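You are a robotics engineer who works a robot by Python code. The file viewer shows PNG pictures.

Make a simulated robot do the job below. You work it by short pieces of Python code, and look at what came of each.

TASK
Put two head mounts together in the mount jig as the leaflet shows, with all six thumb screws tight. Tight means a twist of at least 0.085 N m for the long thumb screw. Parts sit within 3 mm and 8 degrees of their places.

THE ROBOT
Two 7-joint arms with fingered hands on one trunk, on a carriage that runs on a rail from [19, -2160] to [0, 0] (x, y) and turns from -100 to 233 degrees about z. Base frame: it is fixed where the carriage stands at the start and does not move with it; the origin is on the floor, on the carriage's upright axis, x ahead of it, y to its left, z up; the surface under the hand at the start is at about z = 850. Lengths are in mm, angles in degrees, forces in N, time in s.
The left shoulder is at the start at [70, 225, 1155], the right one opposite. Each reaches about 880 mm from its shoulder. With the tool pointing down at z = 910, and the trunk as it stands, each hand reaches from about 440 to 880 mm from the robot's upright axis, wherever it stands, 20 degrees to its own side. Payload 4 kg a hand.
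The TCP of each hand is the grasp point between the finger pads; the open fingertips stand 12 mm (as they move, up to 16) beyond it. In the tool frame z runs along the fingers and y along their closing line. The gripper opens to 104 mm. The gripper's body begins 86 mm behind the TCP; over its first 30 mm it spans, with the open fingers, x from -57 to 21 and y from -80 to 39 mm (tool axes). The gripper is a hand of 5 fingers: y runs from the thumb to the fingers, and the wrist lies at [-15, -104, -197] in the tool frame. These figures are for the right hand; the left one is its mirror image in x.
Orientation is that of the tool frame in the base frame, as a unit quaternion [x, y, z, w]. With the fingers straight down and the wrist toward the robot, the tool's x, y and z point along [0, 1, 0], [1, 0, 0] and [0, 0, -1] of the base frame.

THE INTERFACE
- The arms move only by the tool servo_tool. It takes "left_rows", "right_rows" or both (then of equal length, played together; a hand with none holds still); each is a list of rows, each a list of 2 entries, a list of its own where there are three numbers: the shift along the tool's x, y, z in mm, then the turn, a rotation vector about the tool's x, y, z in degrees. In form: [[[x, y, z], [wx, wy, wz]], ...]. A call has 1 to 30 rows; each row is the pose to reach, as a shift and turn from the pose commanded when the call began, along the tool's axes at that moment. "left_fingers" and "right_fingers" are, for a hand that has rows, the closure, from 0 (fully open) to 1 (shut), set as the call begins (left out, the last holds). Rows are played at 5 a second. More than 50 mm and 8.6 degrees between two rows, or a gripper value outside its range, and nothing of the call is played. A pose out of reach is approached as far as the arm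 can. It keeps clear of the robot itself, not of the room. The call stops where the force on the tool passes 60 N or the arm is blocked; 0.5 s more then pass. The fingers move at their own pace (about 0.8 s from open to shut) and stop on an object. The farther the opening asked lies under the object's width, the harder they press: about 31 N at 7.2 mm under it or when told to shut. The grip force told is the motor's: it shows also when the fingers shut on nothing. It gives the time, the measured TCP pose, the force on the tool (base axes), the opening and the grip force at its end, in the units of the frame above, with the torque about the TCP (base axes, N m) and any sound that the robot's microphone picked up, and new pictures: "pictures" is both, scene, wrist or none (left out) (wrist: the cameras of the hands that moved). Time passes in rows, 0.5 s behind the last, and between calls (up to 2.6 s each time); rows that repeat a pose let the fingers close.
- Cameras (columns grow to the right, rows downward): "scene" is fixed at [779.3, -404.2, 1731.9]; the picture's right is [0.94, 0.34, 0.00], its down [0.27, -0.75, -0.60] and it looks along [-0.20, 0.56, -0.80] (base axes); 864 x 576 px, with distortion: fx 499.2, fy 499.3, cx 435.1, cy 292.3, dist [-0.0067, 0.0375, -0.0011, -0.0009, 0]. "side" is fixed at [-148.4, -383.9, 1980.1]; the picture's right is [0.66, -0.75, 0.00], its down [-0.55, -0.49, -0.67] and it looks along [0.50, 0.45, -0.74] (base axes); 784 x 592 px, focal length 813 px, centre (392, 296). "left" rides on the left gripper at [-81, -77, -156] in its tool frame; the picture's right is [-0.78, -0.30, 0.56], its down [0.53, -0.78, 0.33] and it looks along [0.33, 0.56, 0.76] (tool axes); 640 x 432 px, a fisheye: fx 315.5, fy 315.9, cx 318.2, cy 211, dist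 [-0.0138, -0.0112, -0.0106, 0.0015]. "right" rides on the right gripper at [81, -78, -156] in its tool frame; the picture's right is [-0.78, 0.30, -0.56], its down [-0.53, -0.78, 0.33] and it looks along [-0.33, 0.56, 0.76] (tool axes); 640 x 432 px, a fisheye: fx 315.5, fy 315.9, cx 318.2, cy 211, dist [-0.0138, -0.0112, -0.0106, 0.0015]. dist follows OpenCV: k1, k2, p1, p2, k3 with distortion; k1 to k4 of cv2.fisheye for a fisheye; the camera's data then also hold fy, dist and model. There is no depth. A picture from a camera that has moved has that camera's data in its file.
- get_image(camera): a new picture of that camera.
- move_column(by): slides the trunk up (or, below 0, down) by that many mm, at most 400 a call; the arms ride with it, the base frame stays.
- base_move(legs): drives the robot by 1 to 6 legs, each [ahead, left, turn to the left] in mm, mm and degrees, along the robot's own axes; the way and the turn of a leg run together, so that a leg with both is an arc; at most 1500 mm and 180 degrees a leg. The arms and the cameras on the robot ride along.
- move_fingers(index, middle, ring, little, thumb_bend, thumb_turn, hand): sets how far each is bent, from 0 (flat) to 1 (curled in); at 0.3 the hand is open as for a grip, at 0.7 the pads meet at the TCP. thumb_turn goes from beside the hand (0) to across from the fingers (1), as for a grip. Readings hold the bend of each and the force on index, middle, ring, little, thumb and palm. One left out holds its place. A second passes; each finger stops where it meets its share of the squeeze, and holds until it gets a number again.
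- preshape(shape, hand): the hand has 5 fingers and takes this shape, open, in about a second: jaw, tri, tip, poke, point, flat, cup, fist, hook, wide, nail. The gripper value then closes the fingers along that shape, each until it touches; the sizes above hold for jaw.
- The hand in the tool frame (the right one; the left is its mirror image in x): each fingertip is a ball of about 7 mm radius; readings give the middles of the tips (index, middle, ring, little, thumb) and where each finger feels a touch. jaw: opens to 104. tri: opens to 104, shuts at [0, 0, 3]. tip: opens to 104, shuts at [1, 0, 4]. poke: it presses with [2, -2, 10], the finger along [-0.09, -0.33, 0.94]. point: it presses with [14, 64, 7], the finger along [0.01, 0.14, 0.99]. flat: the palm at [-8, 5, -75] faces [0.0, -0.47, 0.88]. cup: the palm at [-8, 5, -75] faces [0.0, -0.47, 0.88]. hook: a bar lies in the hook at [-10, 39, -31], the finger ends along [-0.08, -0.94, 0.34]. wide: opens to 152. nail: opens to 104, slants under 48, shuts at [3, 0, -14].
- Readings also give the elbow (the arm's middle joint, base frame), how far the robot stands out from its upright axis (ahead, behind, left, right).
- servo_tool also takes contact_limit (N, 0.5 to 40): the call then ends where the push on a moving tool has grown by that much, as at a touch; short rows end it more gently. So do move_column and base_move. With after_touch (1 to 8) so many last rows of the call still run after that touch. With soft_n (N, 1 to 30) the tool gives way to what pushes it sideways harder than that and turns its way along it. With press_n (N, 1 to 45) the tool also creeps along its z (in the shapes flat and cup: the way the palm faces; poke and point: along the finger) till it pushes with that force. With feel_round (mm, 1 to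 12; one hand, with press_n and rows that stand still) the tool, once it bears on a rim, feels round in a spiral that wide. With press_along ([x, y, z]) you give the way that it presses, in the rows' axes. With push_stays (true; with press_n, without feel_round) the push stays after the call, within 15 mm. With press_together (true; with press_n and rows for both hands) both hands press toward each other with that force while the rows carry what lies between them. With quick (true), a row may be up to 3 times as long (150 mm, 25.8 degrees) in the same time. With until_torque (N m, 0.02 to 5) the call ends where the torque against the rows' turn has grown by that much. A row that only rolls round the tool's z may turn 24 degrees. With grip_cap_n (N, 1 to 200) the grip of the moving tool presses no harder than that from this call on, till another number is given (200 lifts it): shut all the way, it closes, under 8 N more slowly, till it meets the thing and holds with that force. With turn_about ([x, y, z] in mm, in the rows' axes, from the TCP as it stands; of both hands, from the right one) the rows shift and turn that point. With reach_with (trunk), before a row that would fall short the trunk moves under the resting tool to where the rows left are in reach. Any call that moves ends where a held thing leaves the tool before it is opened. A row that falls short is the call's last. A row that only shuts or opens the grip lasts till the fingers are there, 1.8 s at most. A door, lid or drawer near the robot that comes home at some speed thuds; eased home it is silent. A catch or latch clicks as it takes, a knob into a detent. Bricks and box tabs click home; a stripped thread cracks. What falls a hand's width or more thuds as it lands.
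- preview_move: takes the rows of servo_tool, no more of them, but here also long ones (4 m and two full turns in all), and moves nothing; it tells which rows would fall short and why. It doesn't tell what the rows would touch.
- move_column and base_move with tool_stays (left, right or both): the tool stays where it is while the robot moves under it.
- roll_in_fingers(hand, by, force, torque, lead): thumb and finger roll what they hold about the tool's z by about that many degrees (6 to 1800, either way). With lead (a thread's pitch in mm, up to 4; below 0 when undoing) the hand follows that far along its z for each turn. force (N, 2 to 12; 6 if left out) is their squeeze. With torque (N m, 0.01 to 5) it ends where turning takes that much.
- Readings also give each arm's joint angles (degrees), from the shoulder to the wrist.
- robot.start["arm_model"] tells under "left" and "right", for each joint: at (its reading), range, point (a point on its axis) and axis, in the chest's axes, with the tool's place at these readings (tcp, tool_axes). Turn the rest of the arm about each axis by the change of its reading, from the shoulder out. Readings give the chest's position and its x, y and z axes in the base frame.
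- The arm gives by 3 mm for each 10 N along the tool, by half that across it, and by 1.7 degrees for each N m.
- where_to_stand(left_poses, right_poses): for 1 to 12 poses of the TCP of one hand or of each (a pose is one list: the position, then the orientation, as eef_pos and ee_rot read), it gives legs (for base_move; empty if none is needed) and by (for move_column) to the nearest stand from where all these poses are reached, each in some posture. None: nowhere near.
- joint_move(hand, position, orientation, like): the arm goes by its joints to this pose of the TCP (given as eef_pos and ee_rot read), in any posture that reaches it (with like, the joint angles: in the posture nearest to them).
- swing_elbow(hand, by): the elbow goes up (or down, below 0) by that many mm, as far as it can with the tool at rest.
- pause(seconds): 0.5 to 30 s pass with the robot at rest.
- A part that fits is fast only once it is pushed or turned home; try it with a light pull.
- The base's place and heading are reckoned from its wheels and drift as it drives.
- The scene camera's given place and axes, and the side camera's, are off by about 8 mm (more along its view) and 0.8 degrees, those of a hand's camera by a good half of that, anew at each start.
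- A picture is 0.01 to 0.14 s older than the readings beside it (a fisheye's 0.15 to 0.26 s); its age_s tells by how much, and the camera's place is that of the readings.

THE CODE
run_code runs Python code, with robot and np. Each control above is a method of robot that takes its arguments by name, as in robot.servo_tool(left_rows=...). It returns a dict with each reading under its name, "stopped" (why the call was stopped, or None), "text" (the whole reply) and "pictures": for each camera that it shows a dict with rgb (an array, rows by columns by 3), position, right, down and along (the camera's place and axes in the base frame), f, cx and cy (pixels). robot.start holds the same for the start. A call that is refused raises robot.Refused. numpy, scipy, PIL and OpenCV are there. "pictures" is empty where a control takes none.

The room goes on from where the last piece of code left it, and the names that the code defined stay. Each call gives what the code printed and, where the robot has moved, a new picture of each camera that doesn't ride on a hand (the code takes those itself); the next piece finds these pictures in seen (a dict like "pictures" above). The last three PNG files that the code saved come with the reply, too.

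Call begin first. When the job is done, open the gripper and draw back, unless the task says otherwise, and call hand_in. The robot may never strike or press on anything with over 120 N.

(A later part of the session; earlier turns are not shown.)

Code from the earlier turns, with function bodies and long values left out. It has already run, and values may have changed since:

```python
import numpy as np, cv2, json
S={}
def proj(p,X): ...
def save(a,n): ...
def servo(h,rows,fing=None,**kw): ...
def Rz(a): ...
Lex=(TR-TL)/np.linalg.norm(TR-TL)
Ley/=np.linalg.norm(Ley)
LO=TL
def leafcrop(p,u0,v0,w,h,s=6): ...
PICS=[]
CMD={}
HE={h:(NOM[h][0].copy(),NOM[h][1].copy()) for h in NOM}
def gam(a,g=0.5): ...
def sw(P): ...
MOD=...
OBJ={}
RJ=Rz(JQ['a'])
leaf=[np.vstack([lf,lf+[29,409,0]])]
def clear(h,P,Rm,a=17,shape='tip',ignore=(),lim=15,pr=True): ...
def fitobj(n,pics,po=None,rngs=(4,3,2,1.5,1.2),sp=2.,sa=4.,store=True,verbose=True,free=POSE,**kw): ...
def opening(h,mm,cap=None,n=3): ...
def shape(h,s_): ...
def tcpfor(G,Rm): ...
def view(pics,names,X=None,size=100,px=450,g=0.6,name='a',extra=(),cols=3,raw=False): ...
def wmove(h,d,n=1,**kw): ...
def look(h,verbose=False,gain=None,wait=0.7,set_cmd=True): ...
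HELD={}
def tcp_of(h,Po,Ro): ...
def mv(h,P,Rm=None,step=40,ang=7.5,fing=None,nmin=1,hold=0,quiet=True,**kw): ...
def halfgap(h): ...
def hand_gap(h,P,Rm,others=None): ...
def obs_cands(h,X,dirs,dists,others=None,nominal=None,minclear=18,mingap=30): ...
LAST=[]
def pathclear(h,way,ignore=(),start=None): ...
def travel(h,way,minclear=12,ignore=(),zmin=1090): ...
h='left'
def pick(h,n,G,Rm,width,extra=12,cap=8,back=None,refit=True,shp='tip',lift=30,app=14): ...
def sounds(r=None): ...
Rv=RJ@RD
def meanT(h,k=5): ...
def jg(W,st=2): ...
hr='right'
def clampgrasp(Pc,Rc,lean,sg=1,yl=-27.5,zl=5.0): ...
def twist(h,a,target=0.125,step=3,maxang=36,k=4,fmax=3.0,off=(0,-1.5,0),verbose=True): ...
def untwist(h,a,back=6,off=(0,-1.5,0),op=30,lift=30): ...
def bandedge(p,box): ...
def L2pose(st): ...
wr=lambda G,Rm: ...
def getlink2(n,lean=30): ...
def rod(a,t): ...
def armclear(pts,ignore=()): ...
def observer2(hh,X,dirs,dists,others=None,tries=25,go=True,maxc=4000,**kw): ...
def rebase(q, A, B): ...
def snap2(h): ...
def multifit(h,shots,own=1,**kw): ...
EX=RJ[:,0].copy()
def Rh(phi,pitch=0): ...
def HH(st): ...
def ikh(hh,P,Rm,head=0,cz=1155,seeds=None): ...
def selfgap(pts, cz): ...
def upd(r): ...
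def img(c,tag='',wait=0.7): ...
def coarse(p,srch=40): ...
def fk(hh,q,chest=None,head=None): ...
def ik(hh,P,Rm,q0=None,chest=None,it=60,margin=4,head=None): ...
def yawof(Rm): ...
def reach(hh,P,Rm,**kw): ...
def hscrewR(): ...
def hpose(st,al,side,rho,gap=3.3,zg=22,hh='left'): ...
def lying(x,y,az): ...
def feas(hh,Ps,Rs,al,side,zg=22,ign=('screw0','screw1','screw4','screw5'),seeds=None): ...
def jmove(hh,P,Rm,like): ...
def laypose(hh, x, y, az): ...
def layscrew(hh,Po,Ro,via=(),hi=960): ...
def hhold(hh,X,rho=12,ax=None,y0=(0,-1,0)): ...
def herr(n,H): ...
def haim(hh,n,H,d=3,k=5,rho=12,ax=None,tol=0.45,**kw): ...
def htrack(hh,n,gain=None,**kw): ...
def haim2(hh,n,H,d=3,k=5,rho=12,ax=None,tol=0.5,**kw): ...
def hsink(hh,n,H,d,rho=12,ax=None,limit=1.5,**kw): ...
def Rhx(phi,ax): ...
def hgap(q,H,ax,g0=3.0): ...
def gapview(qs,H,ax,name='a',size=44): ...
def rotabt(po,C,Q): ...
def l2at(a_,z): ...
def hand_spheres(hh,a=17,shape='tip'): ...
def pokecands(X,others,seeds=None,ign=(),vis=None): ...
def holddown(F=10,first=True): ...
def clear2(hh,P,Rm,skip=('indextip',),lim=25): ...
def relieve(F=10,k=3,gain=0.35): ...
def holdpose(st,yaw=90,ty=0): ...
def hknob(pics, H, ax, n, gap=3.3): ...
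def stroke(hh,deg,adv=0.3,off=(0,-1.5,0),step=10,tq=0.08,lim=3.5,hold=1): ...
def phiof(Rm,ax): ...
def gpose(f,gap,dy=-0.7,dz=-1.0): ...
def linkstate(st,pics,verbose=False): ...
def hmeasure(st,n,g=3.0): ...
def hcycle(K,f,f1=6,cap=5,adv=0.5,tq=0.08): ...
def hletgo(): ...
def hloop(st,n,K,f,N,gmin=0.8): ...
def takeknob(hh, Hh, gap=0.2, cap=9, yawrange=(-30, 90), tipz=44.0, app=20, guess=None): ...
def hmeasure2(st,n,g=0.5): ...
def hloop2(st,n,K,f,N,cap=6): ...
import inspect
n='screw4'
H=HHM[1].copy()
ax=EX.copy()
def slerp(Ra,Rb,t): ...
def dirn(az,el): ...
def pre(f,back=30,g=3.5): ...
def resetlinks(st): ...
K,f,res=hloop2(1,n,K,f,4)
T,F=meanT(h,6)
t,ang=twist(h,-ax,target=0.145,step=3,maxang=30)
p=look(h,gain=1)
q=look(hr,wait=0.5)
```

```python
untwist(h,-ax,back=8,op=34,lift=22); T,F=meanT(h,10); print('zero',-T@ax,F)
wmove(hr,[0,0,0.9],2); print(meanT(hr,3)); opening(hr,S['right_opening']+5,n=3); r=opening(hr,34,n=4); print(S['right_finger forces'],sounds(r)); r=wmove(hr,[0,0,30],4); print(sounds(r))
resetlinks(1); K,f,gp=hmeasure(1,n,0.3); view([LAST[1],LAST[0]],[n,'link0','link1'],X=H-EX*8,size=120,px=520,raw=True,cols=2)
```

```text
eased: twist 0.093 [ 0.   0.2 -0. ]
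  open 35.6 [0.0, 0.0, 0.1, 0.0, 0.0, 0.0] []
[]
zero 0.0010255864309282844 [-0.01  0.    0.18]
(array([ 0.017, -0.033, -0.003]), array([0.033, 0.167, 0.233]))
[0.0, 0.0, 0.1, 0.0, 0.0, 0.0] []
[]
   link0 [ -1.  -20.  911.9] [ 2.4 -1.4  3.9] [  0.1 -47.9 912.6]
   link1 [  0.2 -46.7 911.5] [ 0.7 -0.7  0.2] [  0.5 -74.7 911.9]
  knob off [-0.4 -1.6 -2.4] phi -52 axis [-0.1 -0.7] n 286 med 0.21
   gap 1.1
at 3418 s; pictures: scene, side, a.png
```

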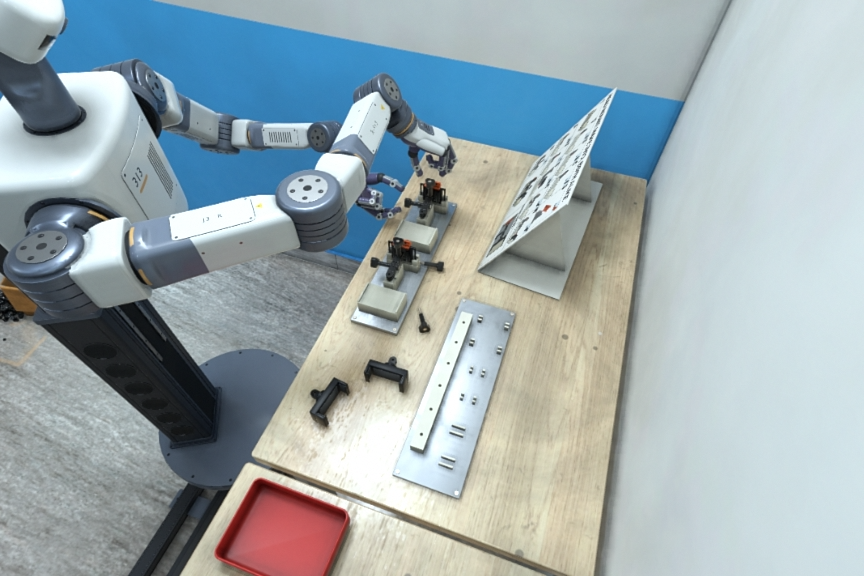

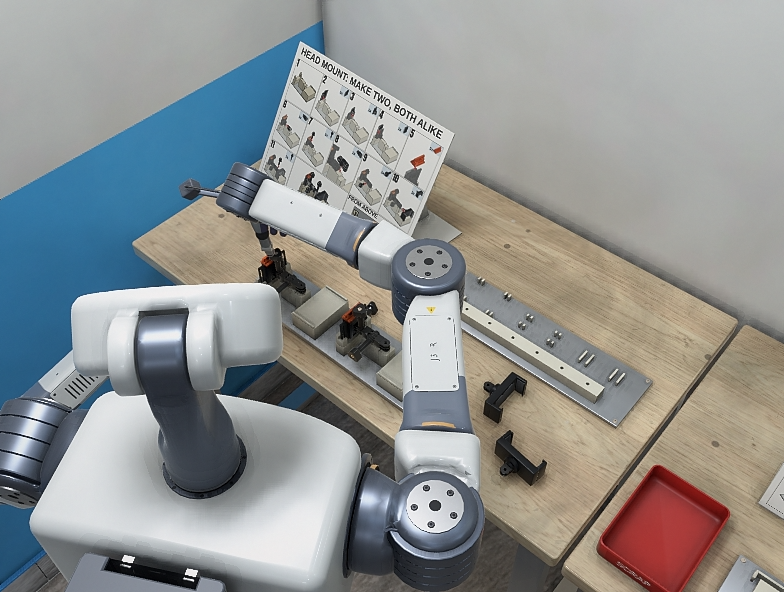

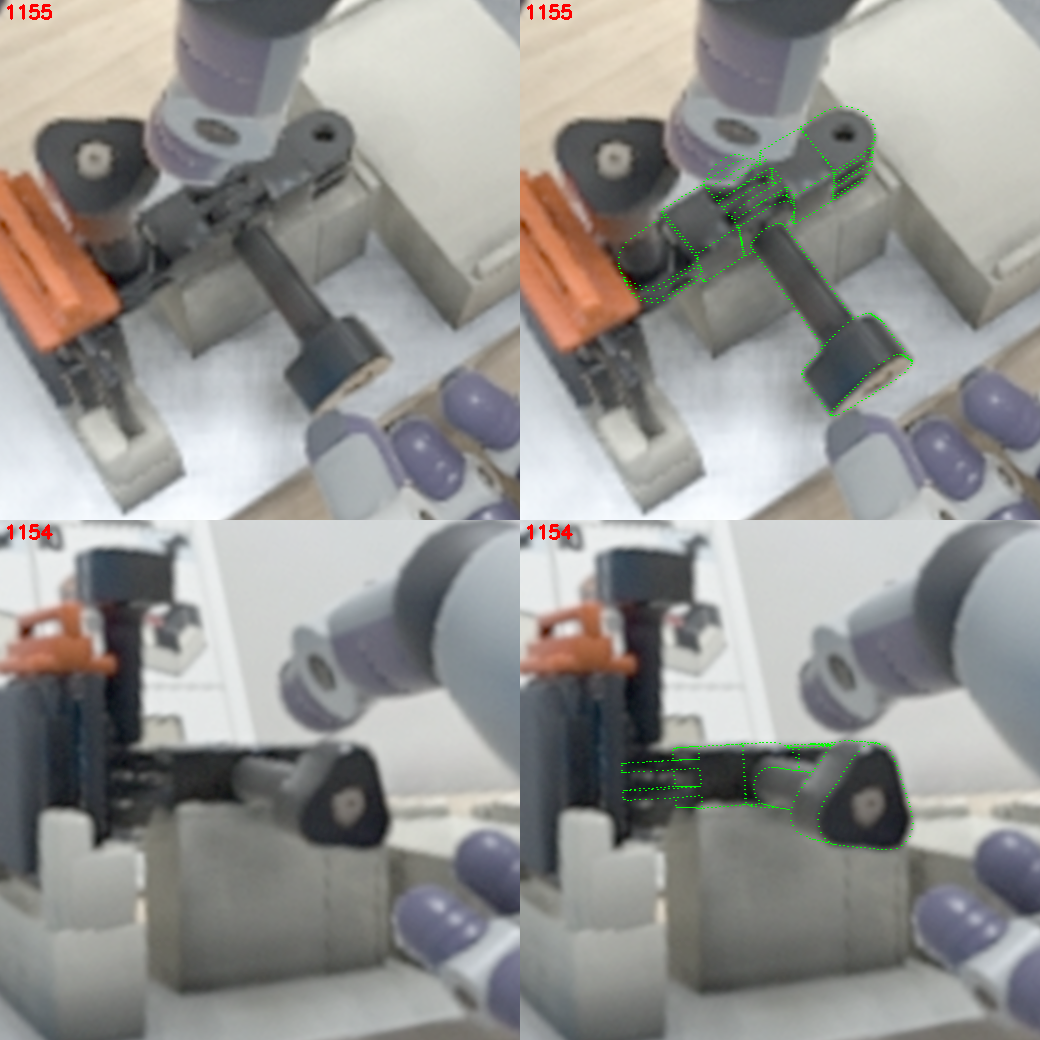

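```python
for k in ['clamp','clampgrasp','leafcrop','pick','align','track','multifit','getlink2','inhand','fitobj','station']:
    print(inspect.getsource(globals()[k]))
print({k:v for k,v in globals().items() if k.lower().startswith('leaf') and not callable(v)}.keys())
wmove(h,-ax*25,3); wmove(hr,[0,0,40],3)
```

```text
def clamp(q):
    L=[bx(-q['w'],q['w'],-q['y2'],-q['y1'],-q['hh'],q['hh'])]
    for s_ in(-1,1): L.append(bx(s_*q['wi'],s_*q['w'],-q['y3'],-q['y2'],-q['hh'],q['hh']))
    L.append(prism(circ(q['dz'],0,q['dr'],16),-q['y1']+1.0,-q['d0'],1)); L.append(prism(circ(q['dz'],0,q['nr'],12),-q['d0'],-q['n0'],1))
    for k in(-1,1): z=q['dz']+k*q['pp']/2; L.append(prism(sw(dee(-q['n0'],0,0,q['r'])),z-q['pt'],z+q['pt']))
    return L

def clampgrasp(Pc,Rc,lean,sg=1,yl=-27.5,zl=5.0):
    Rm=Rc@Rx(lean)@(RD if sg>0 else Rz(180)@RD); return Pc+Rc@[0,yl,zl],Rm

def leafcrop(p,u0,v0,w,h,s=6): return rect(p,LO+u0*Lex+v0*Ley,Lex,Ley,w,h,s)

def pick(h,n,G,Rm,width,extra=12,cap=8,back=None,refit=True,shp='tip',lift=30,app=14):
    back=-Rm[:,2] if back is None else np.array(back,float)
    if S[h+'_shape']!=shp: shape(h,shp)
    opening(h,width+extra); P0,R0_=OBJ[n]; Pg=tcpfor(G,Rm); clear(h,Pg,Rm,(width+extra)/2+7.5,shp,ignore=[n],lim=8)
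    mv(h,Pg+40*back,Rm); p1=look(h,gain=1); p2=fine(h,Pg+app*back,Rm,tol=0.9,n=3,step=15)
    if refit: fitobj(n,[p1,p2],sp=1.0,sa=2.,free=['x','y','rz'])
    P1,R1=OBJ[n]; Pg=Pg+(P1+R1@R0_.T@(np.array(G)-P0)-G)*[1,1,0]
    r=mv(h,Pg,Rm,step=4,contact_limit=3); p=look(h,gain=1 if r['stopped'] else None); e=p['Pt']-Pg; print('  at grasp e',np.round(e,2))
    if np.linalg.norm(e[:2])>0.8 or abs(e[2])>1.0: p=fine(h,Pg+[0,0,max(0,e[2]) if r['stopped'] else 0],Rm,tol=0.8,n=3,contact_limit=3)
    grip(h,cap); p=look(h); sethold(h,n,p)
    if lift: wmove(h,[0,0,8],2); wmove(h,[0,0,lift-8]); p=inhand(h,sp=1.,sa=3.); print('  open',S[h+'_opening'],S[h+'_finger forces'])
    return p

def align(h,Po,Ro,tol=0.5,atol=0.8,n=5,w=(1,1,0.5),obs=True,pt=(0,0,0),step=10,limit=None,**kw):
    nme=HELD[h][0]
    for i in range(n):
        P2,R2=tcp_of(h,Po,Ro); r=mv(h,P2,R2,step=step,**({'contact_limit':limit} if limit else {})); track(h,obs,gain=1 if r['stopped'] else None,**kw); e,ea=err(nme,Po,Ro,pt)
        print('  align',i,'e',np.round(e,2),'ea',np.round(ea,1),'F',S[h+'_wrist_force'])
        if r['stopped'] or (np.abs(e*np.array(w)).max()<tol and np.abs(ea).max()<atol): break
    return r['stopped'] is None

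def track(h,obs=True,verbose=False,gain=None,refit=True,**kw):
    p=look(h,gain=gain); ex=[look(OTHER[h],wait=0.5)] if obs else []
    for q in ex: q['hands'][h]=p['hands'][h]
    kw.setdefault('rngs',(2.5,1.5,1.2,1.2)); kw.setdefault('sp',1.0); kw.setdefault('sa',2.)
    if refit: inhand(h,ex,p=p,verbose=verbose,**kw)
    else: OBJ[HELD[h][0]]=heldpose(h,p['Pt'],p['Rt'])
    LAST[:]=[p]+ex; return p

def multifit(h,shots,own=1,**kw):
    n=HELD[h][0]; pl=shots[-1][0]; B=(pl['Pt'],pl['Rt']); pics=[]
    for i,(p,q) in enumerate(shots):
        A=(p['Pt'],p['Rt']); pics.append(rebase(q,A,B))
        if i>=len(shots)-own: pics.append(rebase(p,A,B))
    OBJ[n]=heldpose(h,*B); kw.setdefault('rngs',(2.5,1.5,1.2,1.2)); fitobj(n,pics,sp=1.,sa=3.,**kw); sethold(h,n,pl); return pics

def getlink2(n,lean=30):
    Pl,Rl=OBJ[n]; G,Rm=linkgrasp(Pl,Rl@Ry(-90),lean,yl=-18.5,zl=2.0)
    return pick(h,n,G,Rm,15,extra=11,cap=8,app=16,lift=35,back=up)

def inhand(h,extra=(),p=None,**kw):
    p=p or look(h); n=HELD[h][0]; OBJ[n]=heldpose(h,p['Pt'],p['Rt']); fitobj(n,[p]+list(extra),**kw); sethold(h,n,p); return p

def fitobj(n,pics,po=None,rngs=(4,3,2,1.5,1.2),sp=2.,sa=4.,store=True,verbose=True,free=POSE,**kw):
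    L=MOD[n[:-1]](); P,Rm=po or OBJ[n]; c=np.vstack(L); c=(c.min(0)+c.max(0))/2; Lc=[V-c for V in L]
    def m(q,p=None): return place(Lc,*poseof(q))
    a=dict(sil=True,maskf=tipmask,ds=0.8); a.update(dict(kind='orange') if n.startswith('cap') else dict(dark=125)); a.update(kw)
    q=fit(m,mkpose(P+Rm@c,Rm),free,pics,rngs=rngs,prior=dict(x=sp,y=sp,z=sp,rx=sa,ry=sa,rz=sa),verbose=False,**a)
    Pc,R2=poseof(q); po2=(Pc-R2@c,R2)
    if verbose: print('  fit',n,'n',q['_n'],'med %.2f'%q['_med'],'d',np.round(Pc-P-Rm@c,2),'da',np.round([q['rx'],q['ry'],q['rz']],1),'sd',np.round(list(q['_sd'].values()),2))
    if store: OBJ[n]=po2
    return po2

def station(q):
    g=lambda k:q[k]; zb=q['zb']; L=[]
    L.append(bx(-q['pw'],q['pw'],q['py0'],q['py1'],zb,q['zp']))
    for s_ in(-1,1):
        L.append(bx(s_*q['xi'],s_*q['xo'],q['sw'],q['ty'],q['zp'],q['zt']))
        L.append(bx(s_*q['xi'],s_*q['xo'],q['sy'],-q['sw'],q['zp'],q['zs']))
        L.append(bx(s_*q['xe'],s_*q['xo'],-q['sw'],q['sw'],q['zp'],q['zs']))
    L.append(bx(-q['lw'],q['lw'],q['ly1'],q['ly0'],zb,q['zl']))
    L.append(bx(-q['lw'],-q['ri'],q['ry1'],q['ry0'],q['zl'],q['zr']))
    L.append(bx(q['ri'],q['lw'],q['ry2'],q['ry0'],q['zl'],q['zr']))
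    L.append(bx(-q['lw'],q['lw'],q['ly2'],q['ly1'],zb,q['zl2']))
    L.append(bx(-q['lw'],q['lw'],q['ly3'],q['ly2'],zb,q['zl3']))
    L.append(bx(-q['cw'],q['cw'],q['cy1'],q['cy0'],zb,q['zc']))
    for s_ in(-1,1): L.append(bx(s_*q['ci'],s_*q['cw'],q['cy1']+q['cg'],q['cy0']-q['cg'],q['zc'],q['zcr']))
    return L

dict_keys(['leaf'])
at 3420 s; pictures: scene, side
```

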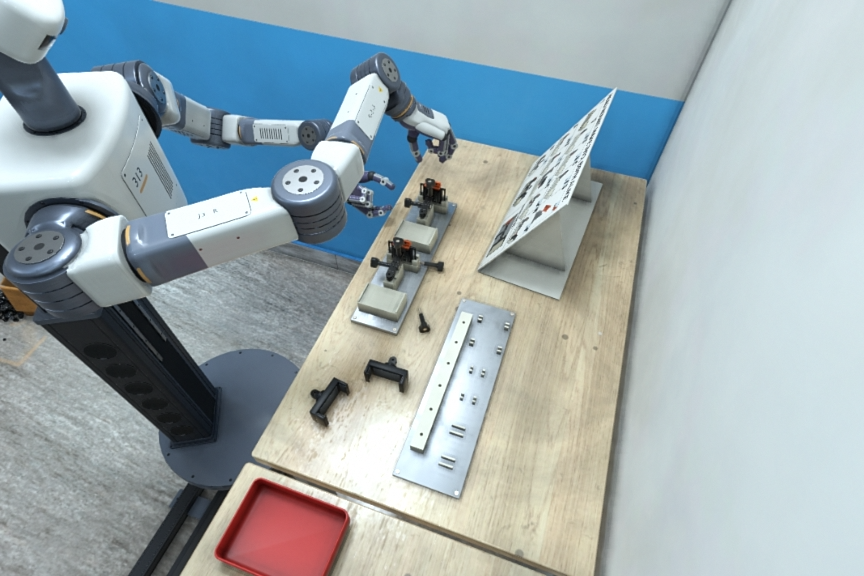

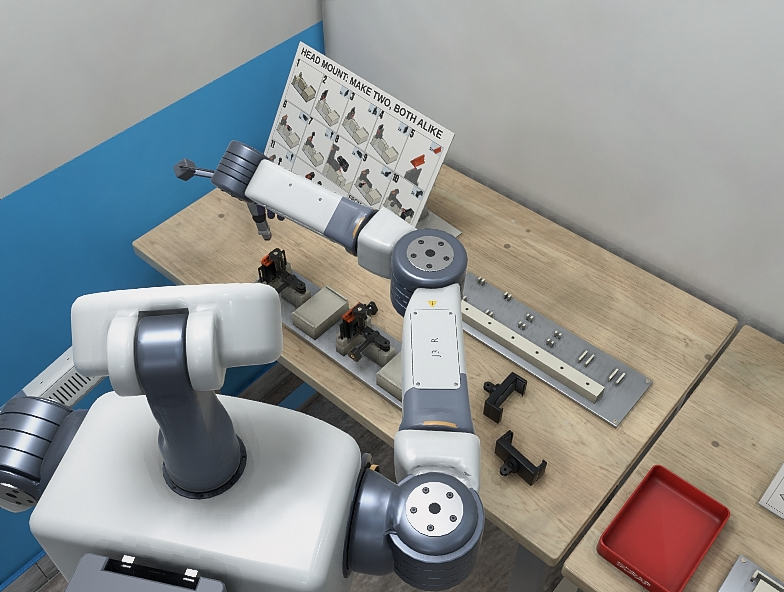

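```python
print(LO,Lex,Ley,type(PICS),len(PICS),type(leaf))
def bestpics(X,nrm,k=3):
    out=[]
    for p in (PICS if isinstance(PICS,list) else PICS.values()):
        if 'rgb' not in p or p['rgb'].shape[1]!=640: continue
        d=X-p['position']; D=np.linalg.norm(d)
        if d@p['along']/D<0.6: continue
        uv=proj(p,X[None])[0]
        if not(30<uv[0]<610 and 30<uv[1]<400): continue
        out.append((D/max(abs(d@nrm)/D,0.05)**0.5,p))
    out.sort(key=lambda x:x[0]); return out[:k]
nrm=np.cross(Lex,Ley)
c=bestpics(LO+150*Lex+110*Ley,nrm,6); print([(round(a),p['id']) for a,p in c])
save(gam(leafcrop(c[0][1],-10,-10,320,240,4),0.8),'a')
```

```text
[ 817.9  706.2 1113. ] [-0.068 -0.998 -0.007] [-0.482  0.039 -0.875] <class 'list'> 1156 <class 'list'>
[(321, 790), (322, 796), (323, 791), (327, 793), (327, 792), (328, 795)]
at 3420 s; pictures: a.png
```

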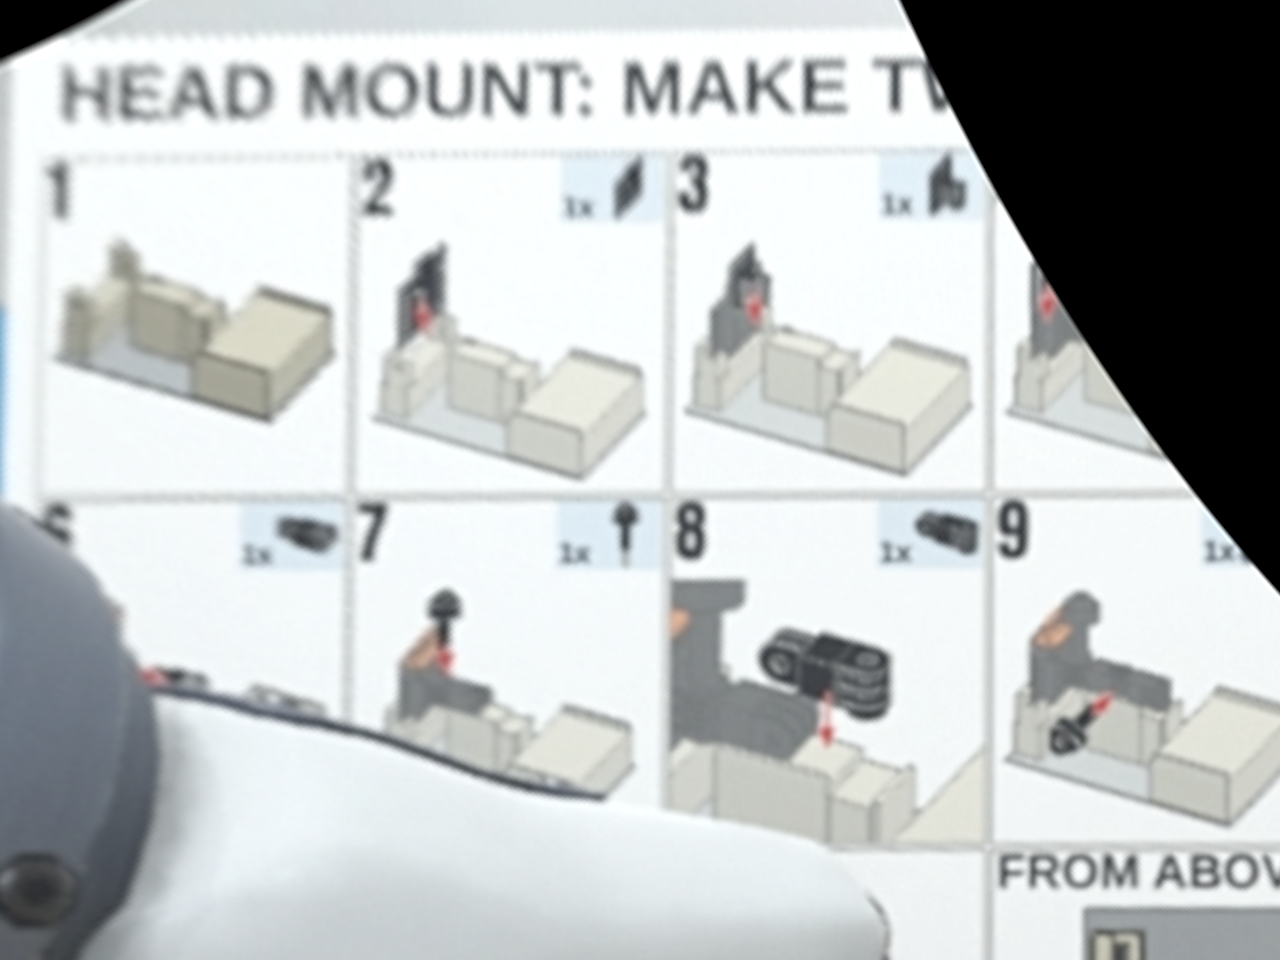

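```python
print([type(x) for x in leaf][:3],len(leaf))
ims=[]
for (u,v,w_,h_) in ((315,110,85,92),(0,200,85,95),(80,200,160,95),(236,200,164,95)):
    c=bestpics(LO+(u+w_/2)*Lex+(v+h_/2)*Ley,nrm,400); c=[x for x in c if x[1]['id']<40][:1]+c[:1]
    print([(round(a),p['id']) for a,p in c])
    ims.append([gam(leafcrop(p,u,v,w_,h_,5),0.8) for a,p in c])
def hcat(L):
    hh=max(a.shape[0] for a in L); return np.hstack([np.pad(a,((0,hh-a.shape[0]),(0,4),(0,0))) for a in L])
def vcat(L):
    ww=max(a.shape[1] for a in L); return np.vstack([np.pad(a,((0,4),(0,ww-a.shape[1]),(0,0))) for a in L])
save(vcat([hcat(ims[0]+ims[1]),hcat(ims[2]),hcat(ims[3])]),'a')
```

```text
[<class 'numpy.ndarray'>] 1
[(325, 15), (210, 670)]
[(311, 0), (195, 457)]
[(322, 1), (236, 64)]
[(304, 19), (215, 670)]
at 3420 s; pictures: a.png
```

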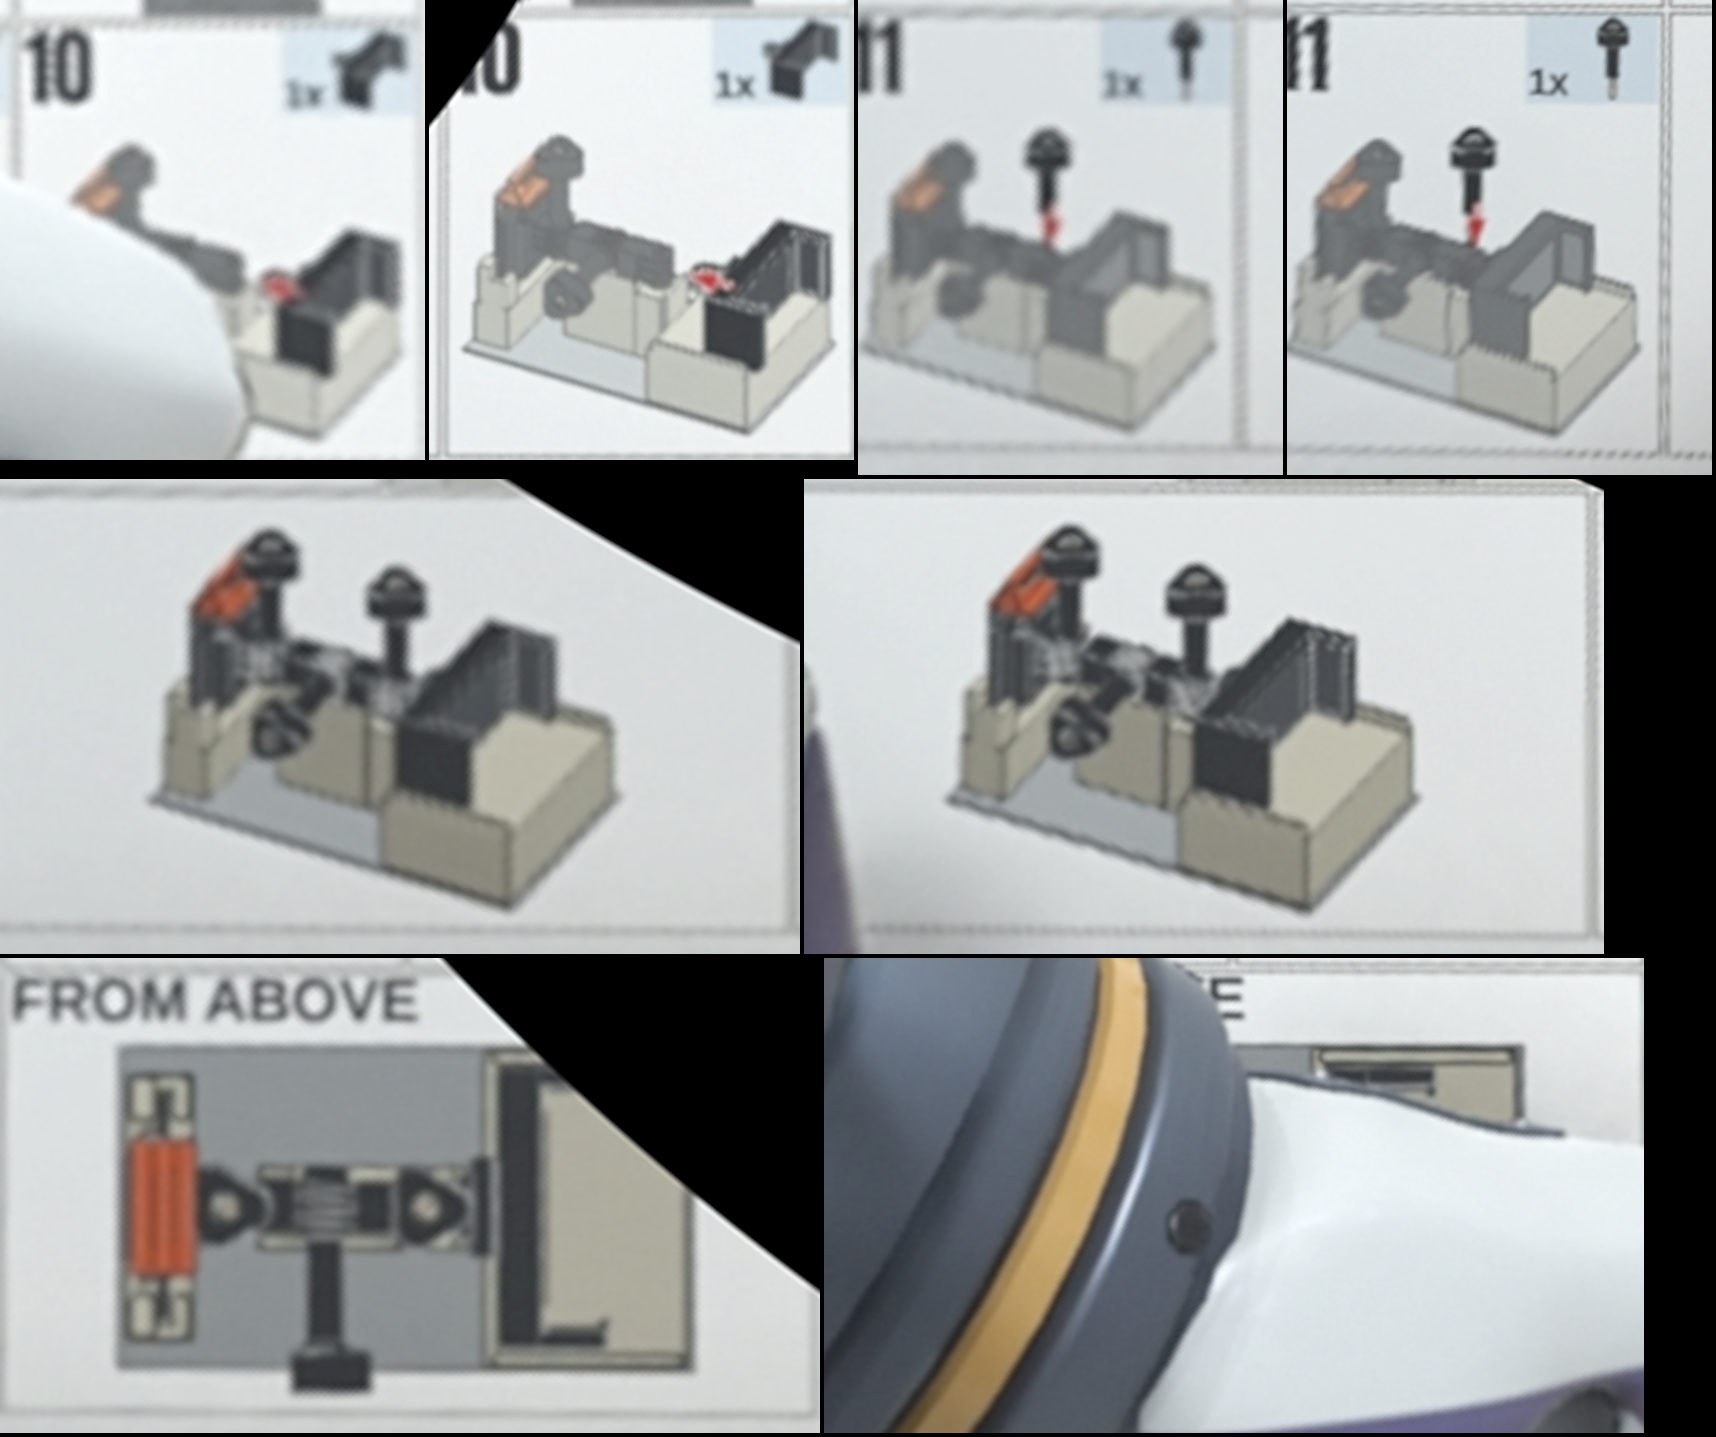

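```python
shape(hr,'tip'); opening(hr,90)
n='clampA'; G,Rm=clampgrasp(*OBJ[n],0); Pg=tcpfor(G,Rm); print(Pg,Rm,OBJ[n])
way=[(np.array([500,380,1060.]),Rz(32)@Rv),(np.array([560,150,1050.]),Rz(15)@Rv),(Pg+[0,0,75],Rm)]
travel(hr,way,zmin=1120); p1=look(hr,gain=1); mv(hr,Pg+[0,0,45],Rm); p2=look(hr,gain=1); print(p1['nm'],p2['nm'],S['right_joint angles'])
fitobj(n,[p1,p2],sp=1.5,sa=2); print(OBJ[n]); view([p1,p2],[n],size=120,px=560,raw=True,cols=2)
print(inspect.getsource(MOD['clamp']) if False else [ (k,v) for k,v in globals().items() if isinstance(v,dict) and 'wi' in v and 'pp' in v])
```

```text
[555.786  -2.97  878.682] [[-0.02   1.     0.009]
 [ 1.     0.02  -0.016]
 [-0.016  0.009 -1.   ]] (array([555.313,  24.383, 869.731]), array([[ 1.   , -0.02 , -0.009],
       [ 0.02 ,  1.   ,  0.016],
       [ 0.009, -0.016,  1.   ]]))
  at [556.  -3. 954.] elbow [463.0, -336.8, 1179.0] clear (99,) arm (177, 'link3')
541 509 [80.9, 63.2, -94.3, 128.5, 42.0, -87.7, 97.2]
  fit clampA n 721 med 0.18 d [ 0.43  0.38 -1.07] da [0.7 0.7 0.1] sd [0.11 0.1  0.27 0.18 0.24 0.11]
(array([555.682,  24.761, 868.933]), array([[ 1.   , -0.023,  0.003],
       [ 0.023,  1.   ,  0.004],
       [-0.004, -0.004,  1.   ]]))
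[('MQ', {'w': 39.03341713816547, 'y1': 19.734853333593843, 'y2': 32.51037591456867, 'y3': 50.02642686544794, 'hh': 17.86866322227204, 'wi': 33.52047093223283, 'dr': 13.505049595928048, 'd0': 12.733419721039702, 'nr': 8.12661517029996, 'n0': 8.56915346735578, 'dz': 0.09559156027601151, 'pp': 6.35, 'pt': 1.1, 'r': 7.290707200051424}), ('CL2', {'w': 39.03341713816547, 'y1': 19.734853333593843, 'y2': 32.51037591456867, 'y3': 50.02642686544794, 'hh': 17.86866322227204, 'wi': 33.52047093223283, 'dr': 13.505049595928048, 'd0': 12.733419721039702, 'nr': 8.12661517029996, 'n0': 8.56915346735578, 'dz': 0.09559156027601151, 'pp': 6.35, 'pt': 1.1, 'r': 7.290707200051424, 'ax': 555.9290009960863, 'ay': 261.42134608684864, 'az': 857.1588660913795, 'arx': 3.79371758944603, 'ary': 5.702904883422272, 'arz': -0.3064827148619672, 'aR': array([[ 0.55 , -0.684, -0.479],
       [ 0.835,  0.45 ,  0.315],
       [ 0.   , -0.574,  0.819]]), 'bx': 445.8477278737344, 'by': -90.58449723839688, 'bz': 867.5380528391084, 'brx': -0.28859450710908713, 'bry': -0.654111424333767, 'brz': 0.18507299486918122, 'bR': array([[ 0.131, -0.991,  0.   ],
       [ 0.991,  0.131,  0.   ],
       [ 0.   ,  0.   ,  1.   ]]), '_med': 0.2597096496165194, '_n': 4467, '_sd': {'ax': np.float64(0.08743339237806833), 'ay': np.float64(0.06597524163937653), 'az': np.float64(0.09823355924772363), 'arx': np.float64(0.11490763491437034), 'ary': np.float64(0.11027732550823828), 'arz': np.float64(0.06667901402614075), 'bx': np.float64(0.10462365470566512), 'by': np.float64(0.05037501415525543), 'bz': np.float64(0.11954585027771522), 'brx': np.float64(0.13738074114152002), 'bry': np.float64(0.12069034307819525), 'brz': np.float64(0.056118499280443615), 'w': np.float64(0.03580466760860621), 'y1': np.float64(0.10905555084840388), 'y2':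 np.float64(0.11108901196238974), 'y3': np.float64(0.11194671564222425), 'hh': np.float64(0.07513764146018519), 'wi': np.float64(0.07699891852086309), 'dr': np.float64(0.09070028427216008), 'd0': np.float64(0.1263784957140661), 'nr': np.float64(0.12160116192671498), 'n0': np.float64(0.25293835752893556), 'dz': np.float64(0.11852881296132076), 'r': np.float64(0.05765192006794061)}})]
at 3427 s; pictures: scene, side, a.png
```

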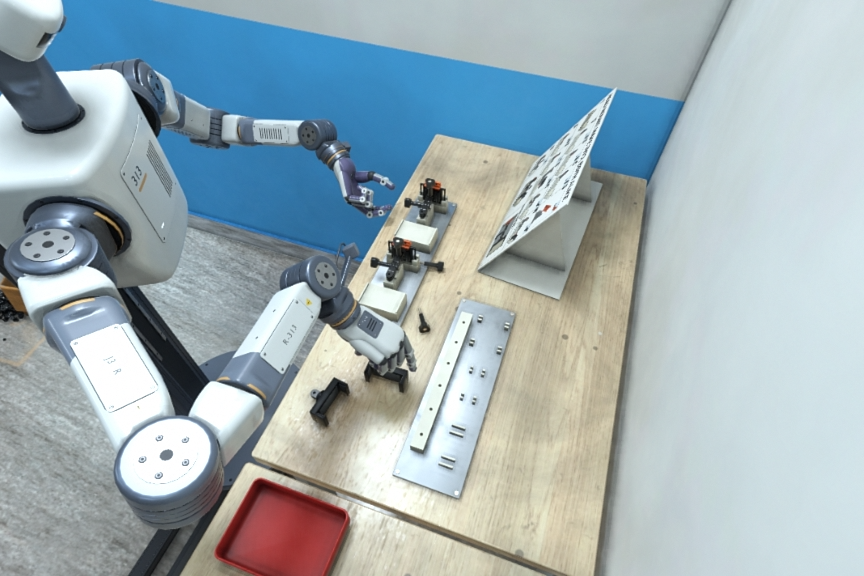

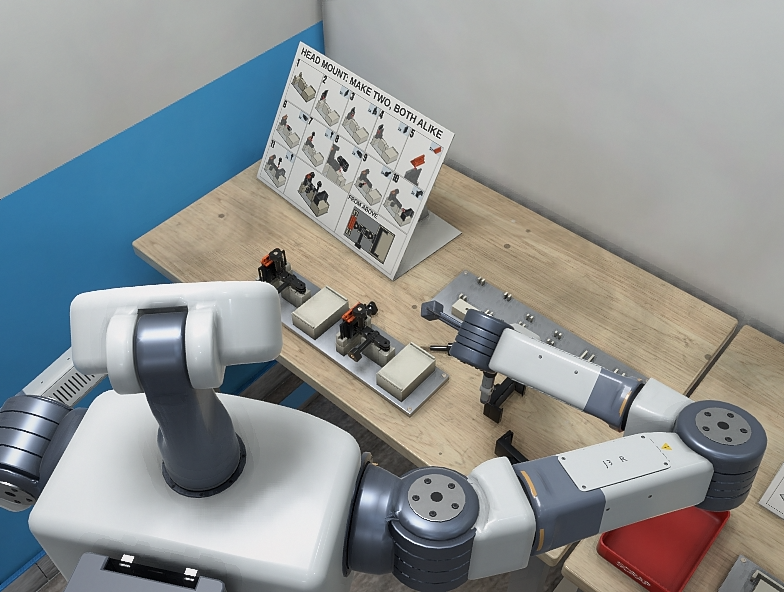

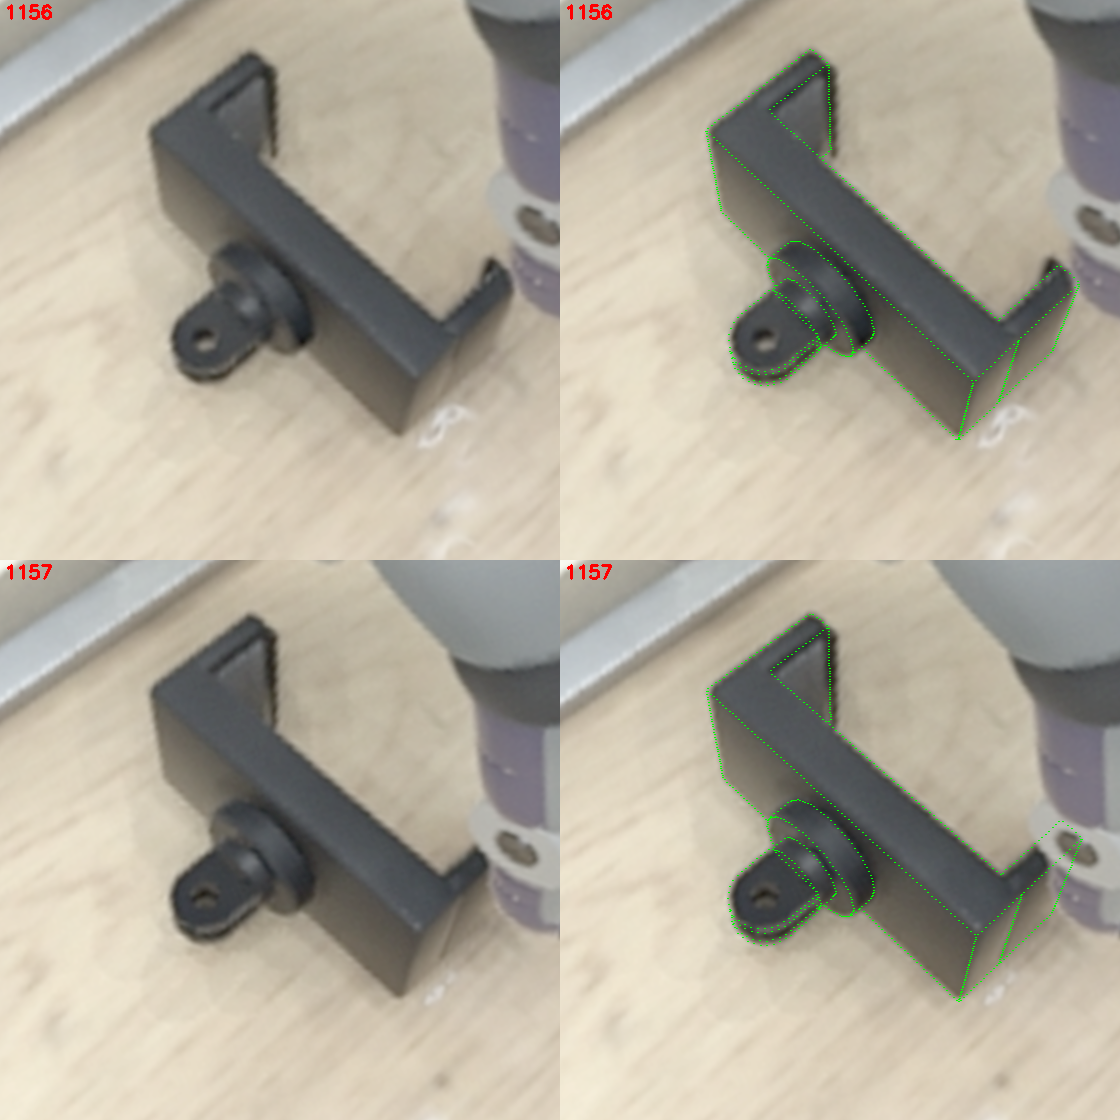

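```python
Pc,Rc=OBJ[n]; yaw=np.degrees(np.arctan2(Rc[1,0],Rc[0,0])); OBJ[n]=(np.array([Pc[0],Pc[1],868.6]),Rz(yaw)); fitobj(n,[p1,p2],sp=1.5,sa=2,free=['x','y','z','rz']); print(OBJ[n][0])
G,Rm=clampgrasp(*OBJ[n],0)
p=pick(hr,n,G,Rm,78,extra=12,cap=9,app=26,lift=30); print(HELD[hr]); view([p],[n],size=120,px=560,raw=True,cols=2)
```

```text
fit clampA n 724 med 0.20 d [ 0.07 -0.08  0.21] da [0.  0.  0.1] sd [0.11 0.1  0.27 0.09]
[555.733  24.683 868.813]
  clear []
  fine 2 e [ 0.31  0.06 -0.57] ea [ 0.24  0.14 -0.08] nm 474
  fit clampA n 635 med 0.19 d [ 0.05 -0.04  0.  ] da [ 0.  0. -0.] sd [0.06 0.04 0.09]
  at grasp e [0.68 0.21 0.75]
  grip open 78.6 force 9.0 ff [7.4, 0.0, 0.0, 0.1, 7.5, 0.0] F [0.7, 0.7, 1.0] tips [ 0.4 43.   4.3] [ -0.2 -47.3   3.3] None
  fit clampA n 234 med 0.14 d [-0.17 -0.47 -0.74] da [0.1 0.1 0.1] sd [0.22 0.18 0.4  0.27 0.47 0.17]
  open 78.6 [7.4, 0.1, 0.0, 0.0, 7.5, 0.1]
('clampA', array([26.827, -0.963, 10.136]), array([[ 0.003,  1.   ,  0.003],
       [ 1.   , -0.003, -0.001],
       [-0.001,  0.003, -1.   ]]))
at 3439 s; pictures: scene, side, a.png
```

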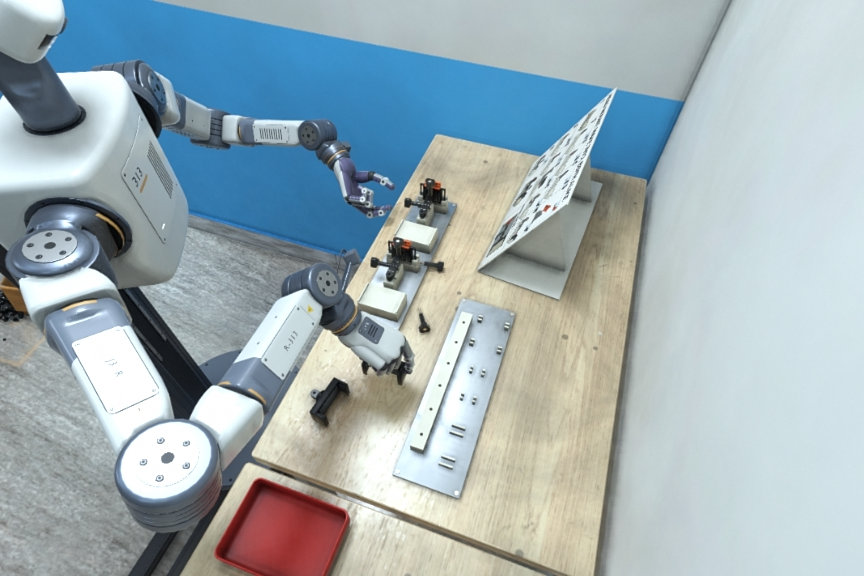

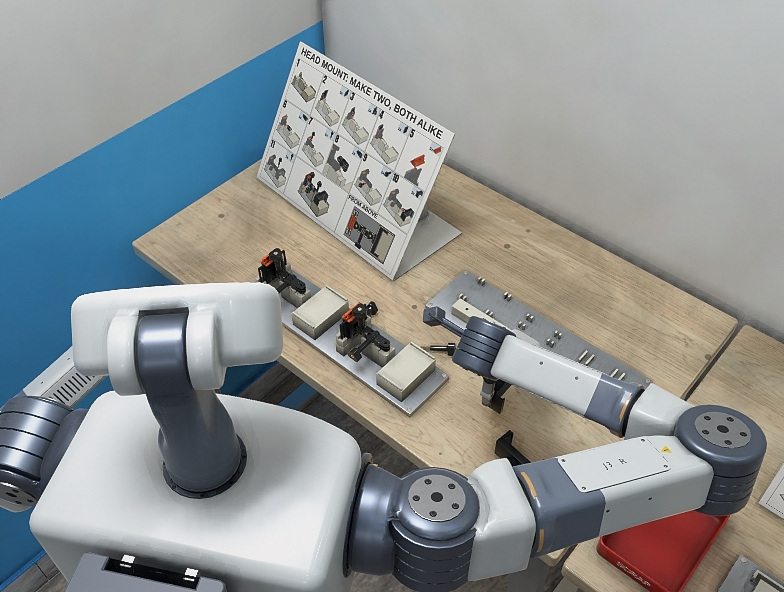

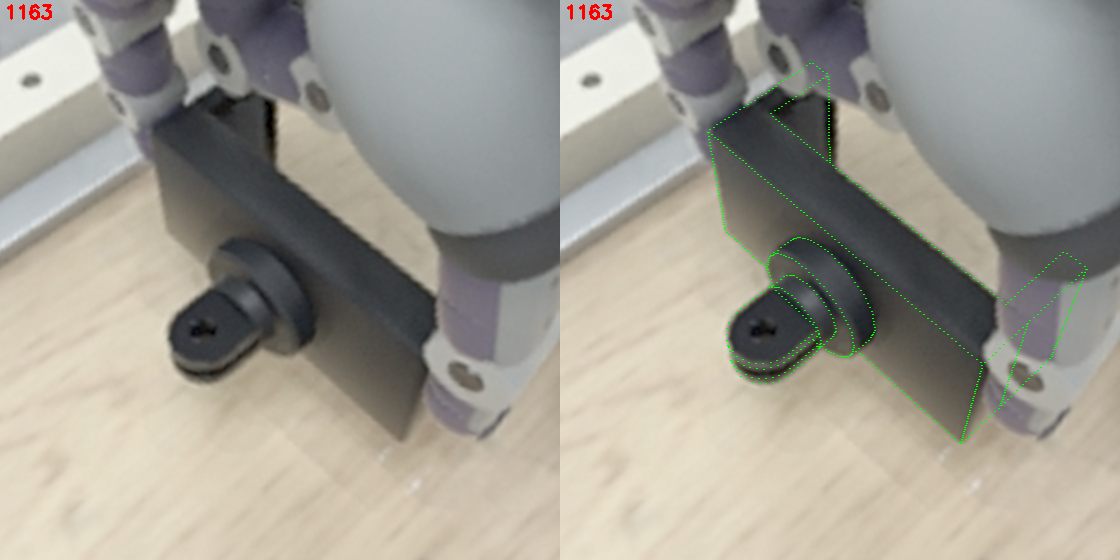

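```python
st=2
def endhole(st): Pl,Rl=OBJ['link1' if st==1 else 'link3']; return Pl+Rl@[0,-28,0]
E=endhole(2); print(jg(E,2))
def cpose(st,dy,dz=0,E_=None): E_=E if E_ is None else E_; return E_+RJ@[0,dy,dz],RJ
P2,R2=tcp_of(hr,*cpose(2,-20,15))
travel(hr,[(CMD[hr][0]*[1,1,0]+[0,0,975],CMD[hr][1]),(P2*[1,1,0]+[0,0,975],R2),(P2,R2)],minclear=8,zmin=1120)
others=[tcp_of(hr,*cpose(2,dy,dz)) for dy,dz in((-20,15),(-20,0),(0,0),(0,40))]
dirs=[dirn(az,el) for az in(-90,-85,-80) for el in (2,6,10)]
w=observer2(h,E+RJ@[0,-8,0],dirs,[140,160,180,200],others,go=False,mingap=30,nominal=CMD[h][1],maxc=600)
print(w); 
if w: print(clear(h,*w[-1],halfgap(h),lim=40))
```

```text
[ -0.2 -73.  912.1]
  at [484. 139. 937.] elbow [511.0, -166.6, 1153.8] clear (28.5, 'jig', 'thumbtip') arm (119, 'screw2')
  observer left try 0 dist 180 P [456.  56. 966.] cam dir [-0.99 -0.    0.1 ] z [ 0.88 -0.09  0.47] y [ 0.39 -0.44 -0.81] gap 32
[(array([385.255, 411.529, 995.844]), array([[ 0.011,  0.001,  1.   ],
       [-0.786, -0.618,  0.009],
       [ 0.618, -0.786, -0.006]])), (array([ 455.749,   55.59 , 1015.844]), array([[-0.278,  0.393,  0.876],
       [-0.895, -0.436, -0.088],
       [ 0.348, -0.809,  0.473]])), (array([455.749,  55.59 , 965.844]), array([[-0.278,  0.393,  0.876],
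       [-0.895, -0.436, -0.088],
       [ 0.348, -0.809,  0.473]]))]
  clear [(24.1, 'jig', 'index'), (30.3, 'table', 'palm')]
[(24.1, 'jig', 'index'), (30.3, 'table', 'palm')]
at 3442 s; pictures: scene, side
```

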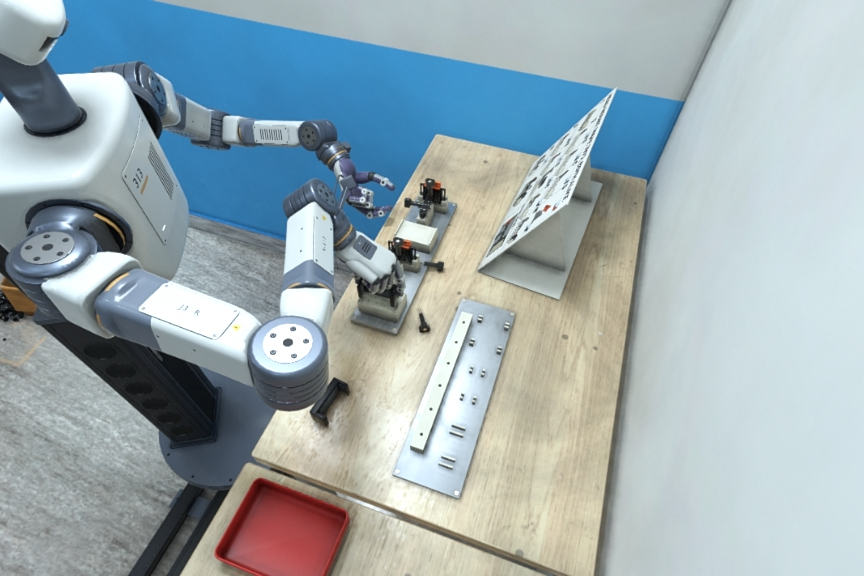

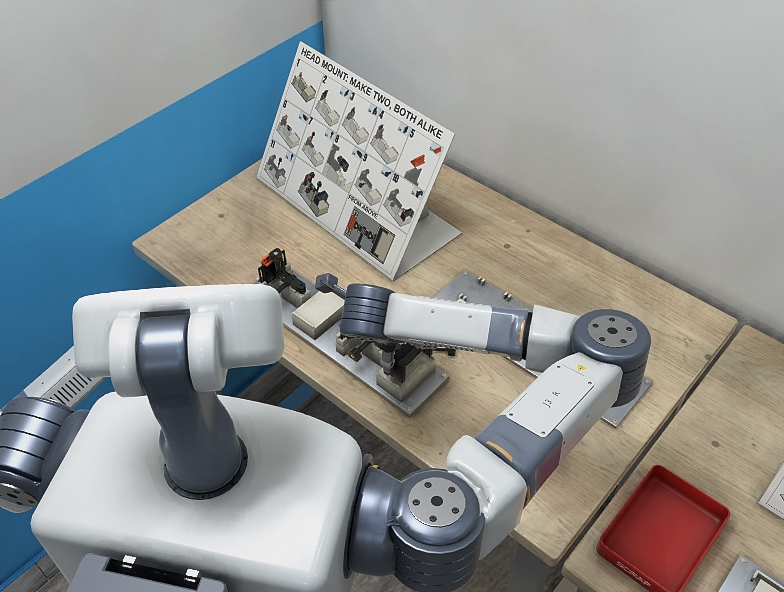

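```python
def pathgap(hh,way,others=None):
    Pa,Ra=CMD[hh]; g=1e9
    for P,Rm in way:
        for t in np.linspace(0,1,12): g=min(g,hand_gap(hh,Pa+(P-Pa)*t,slerp(Ra,Rm,t),others))
        Pa,Ra=P,Rm
    return g
def findobs(hh,X,dirs,dists,others,filt=lambda P,Rm:True,nominal=None,mingap=35,k=3,maxc=1500,seed=None):
    out=[]
    for i,(cost,P,Rm,dist) in enumerate(obs_cands(hh,X,dirs,dists,others,mingap=mingap,nominal=nominal)):
        if i>maxc: break
        if not filt(P,Rm): continue
        q,ne,pts=ik(hh,P,Rm,it=30)
        if ne>2 or armclear(pts)[0]<15: continue
        print(i,dist,np.round(P),'cam',np.round((P+Rm@HE[hh][0]-X)/dist,2),'z',np.round(Rm[:,2],2),'y',np.round(Rm[:,1],2),'gap %.0f'%hand_gap(hh,P,Rm,others),np.round(q),'path',pathclear(hh,[(P,Rm)])[:2],round(pathgap(hh,[(P,Rm)])))
        out.append((P,Rm))
        if len(out)>=k: break
    return out
c=findobs(h,E+RJ@[0,-8,0],dirs,[150,170,190,210,230],others,filt=lambda P,Rm:P[1]>230 or P[0]<380,nominal=Rhx(10,EX),k=6)
```

```text
at 3442 s; pictures: none, as the robot has not moved
```

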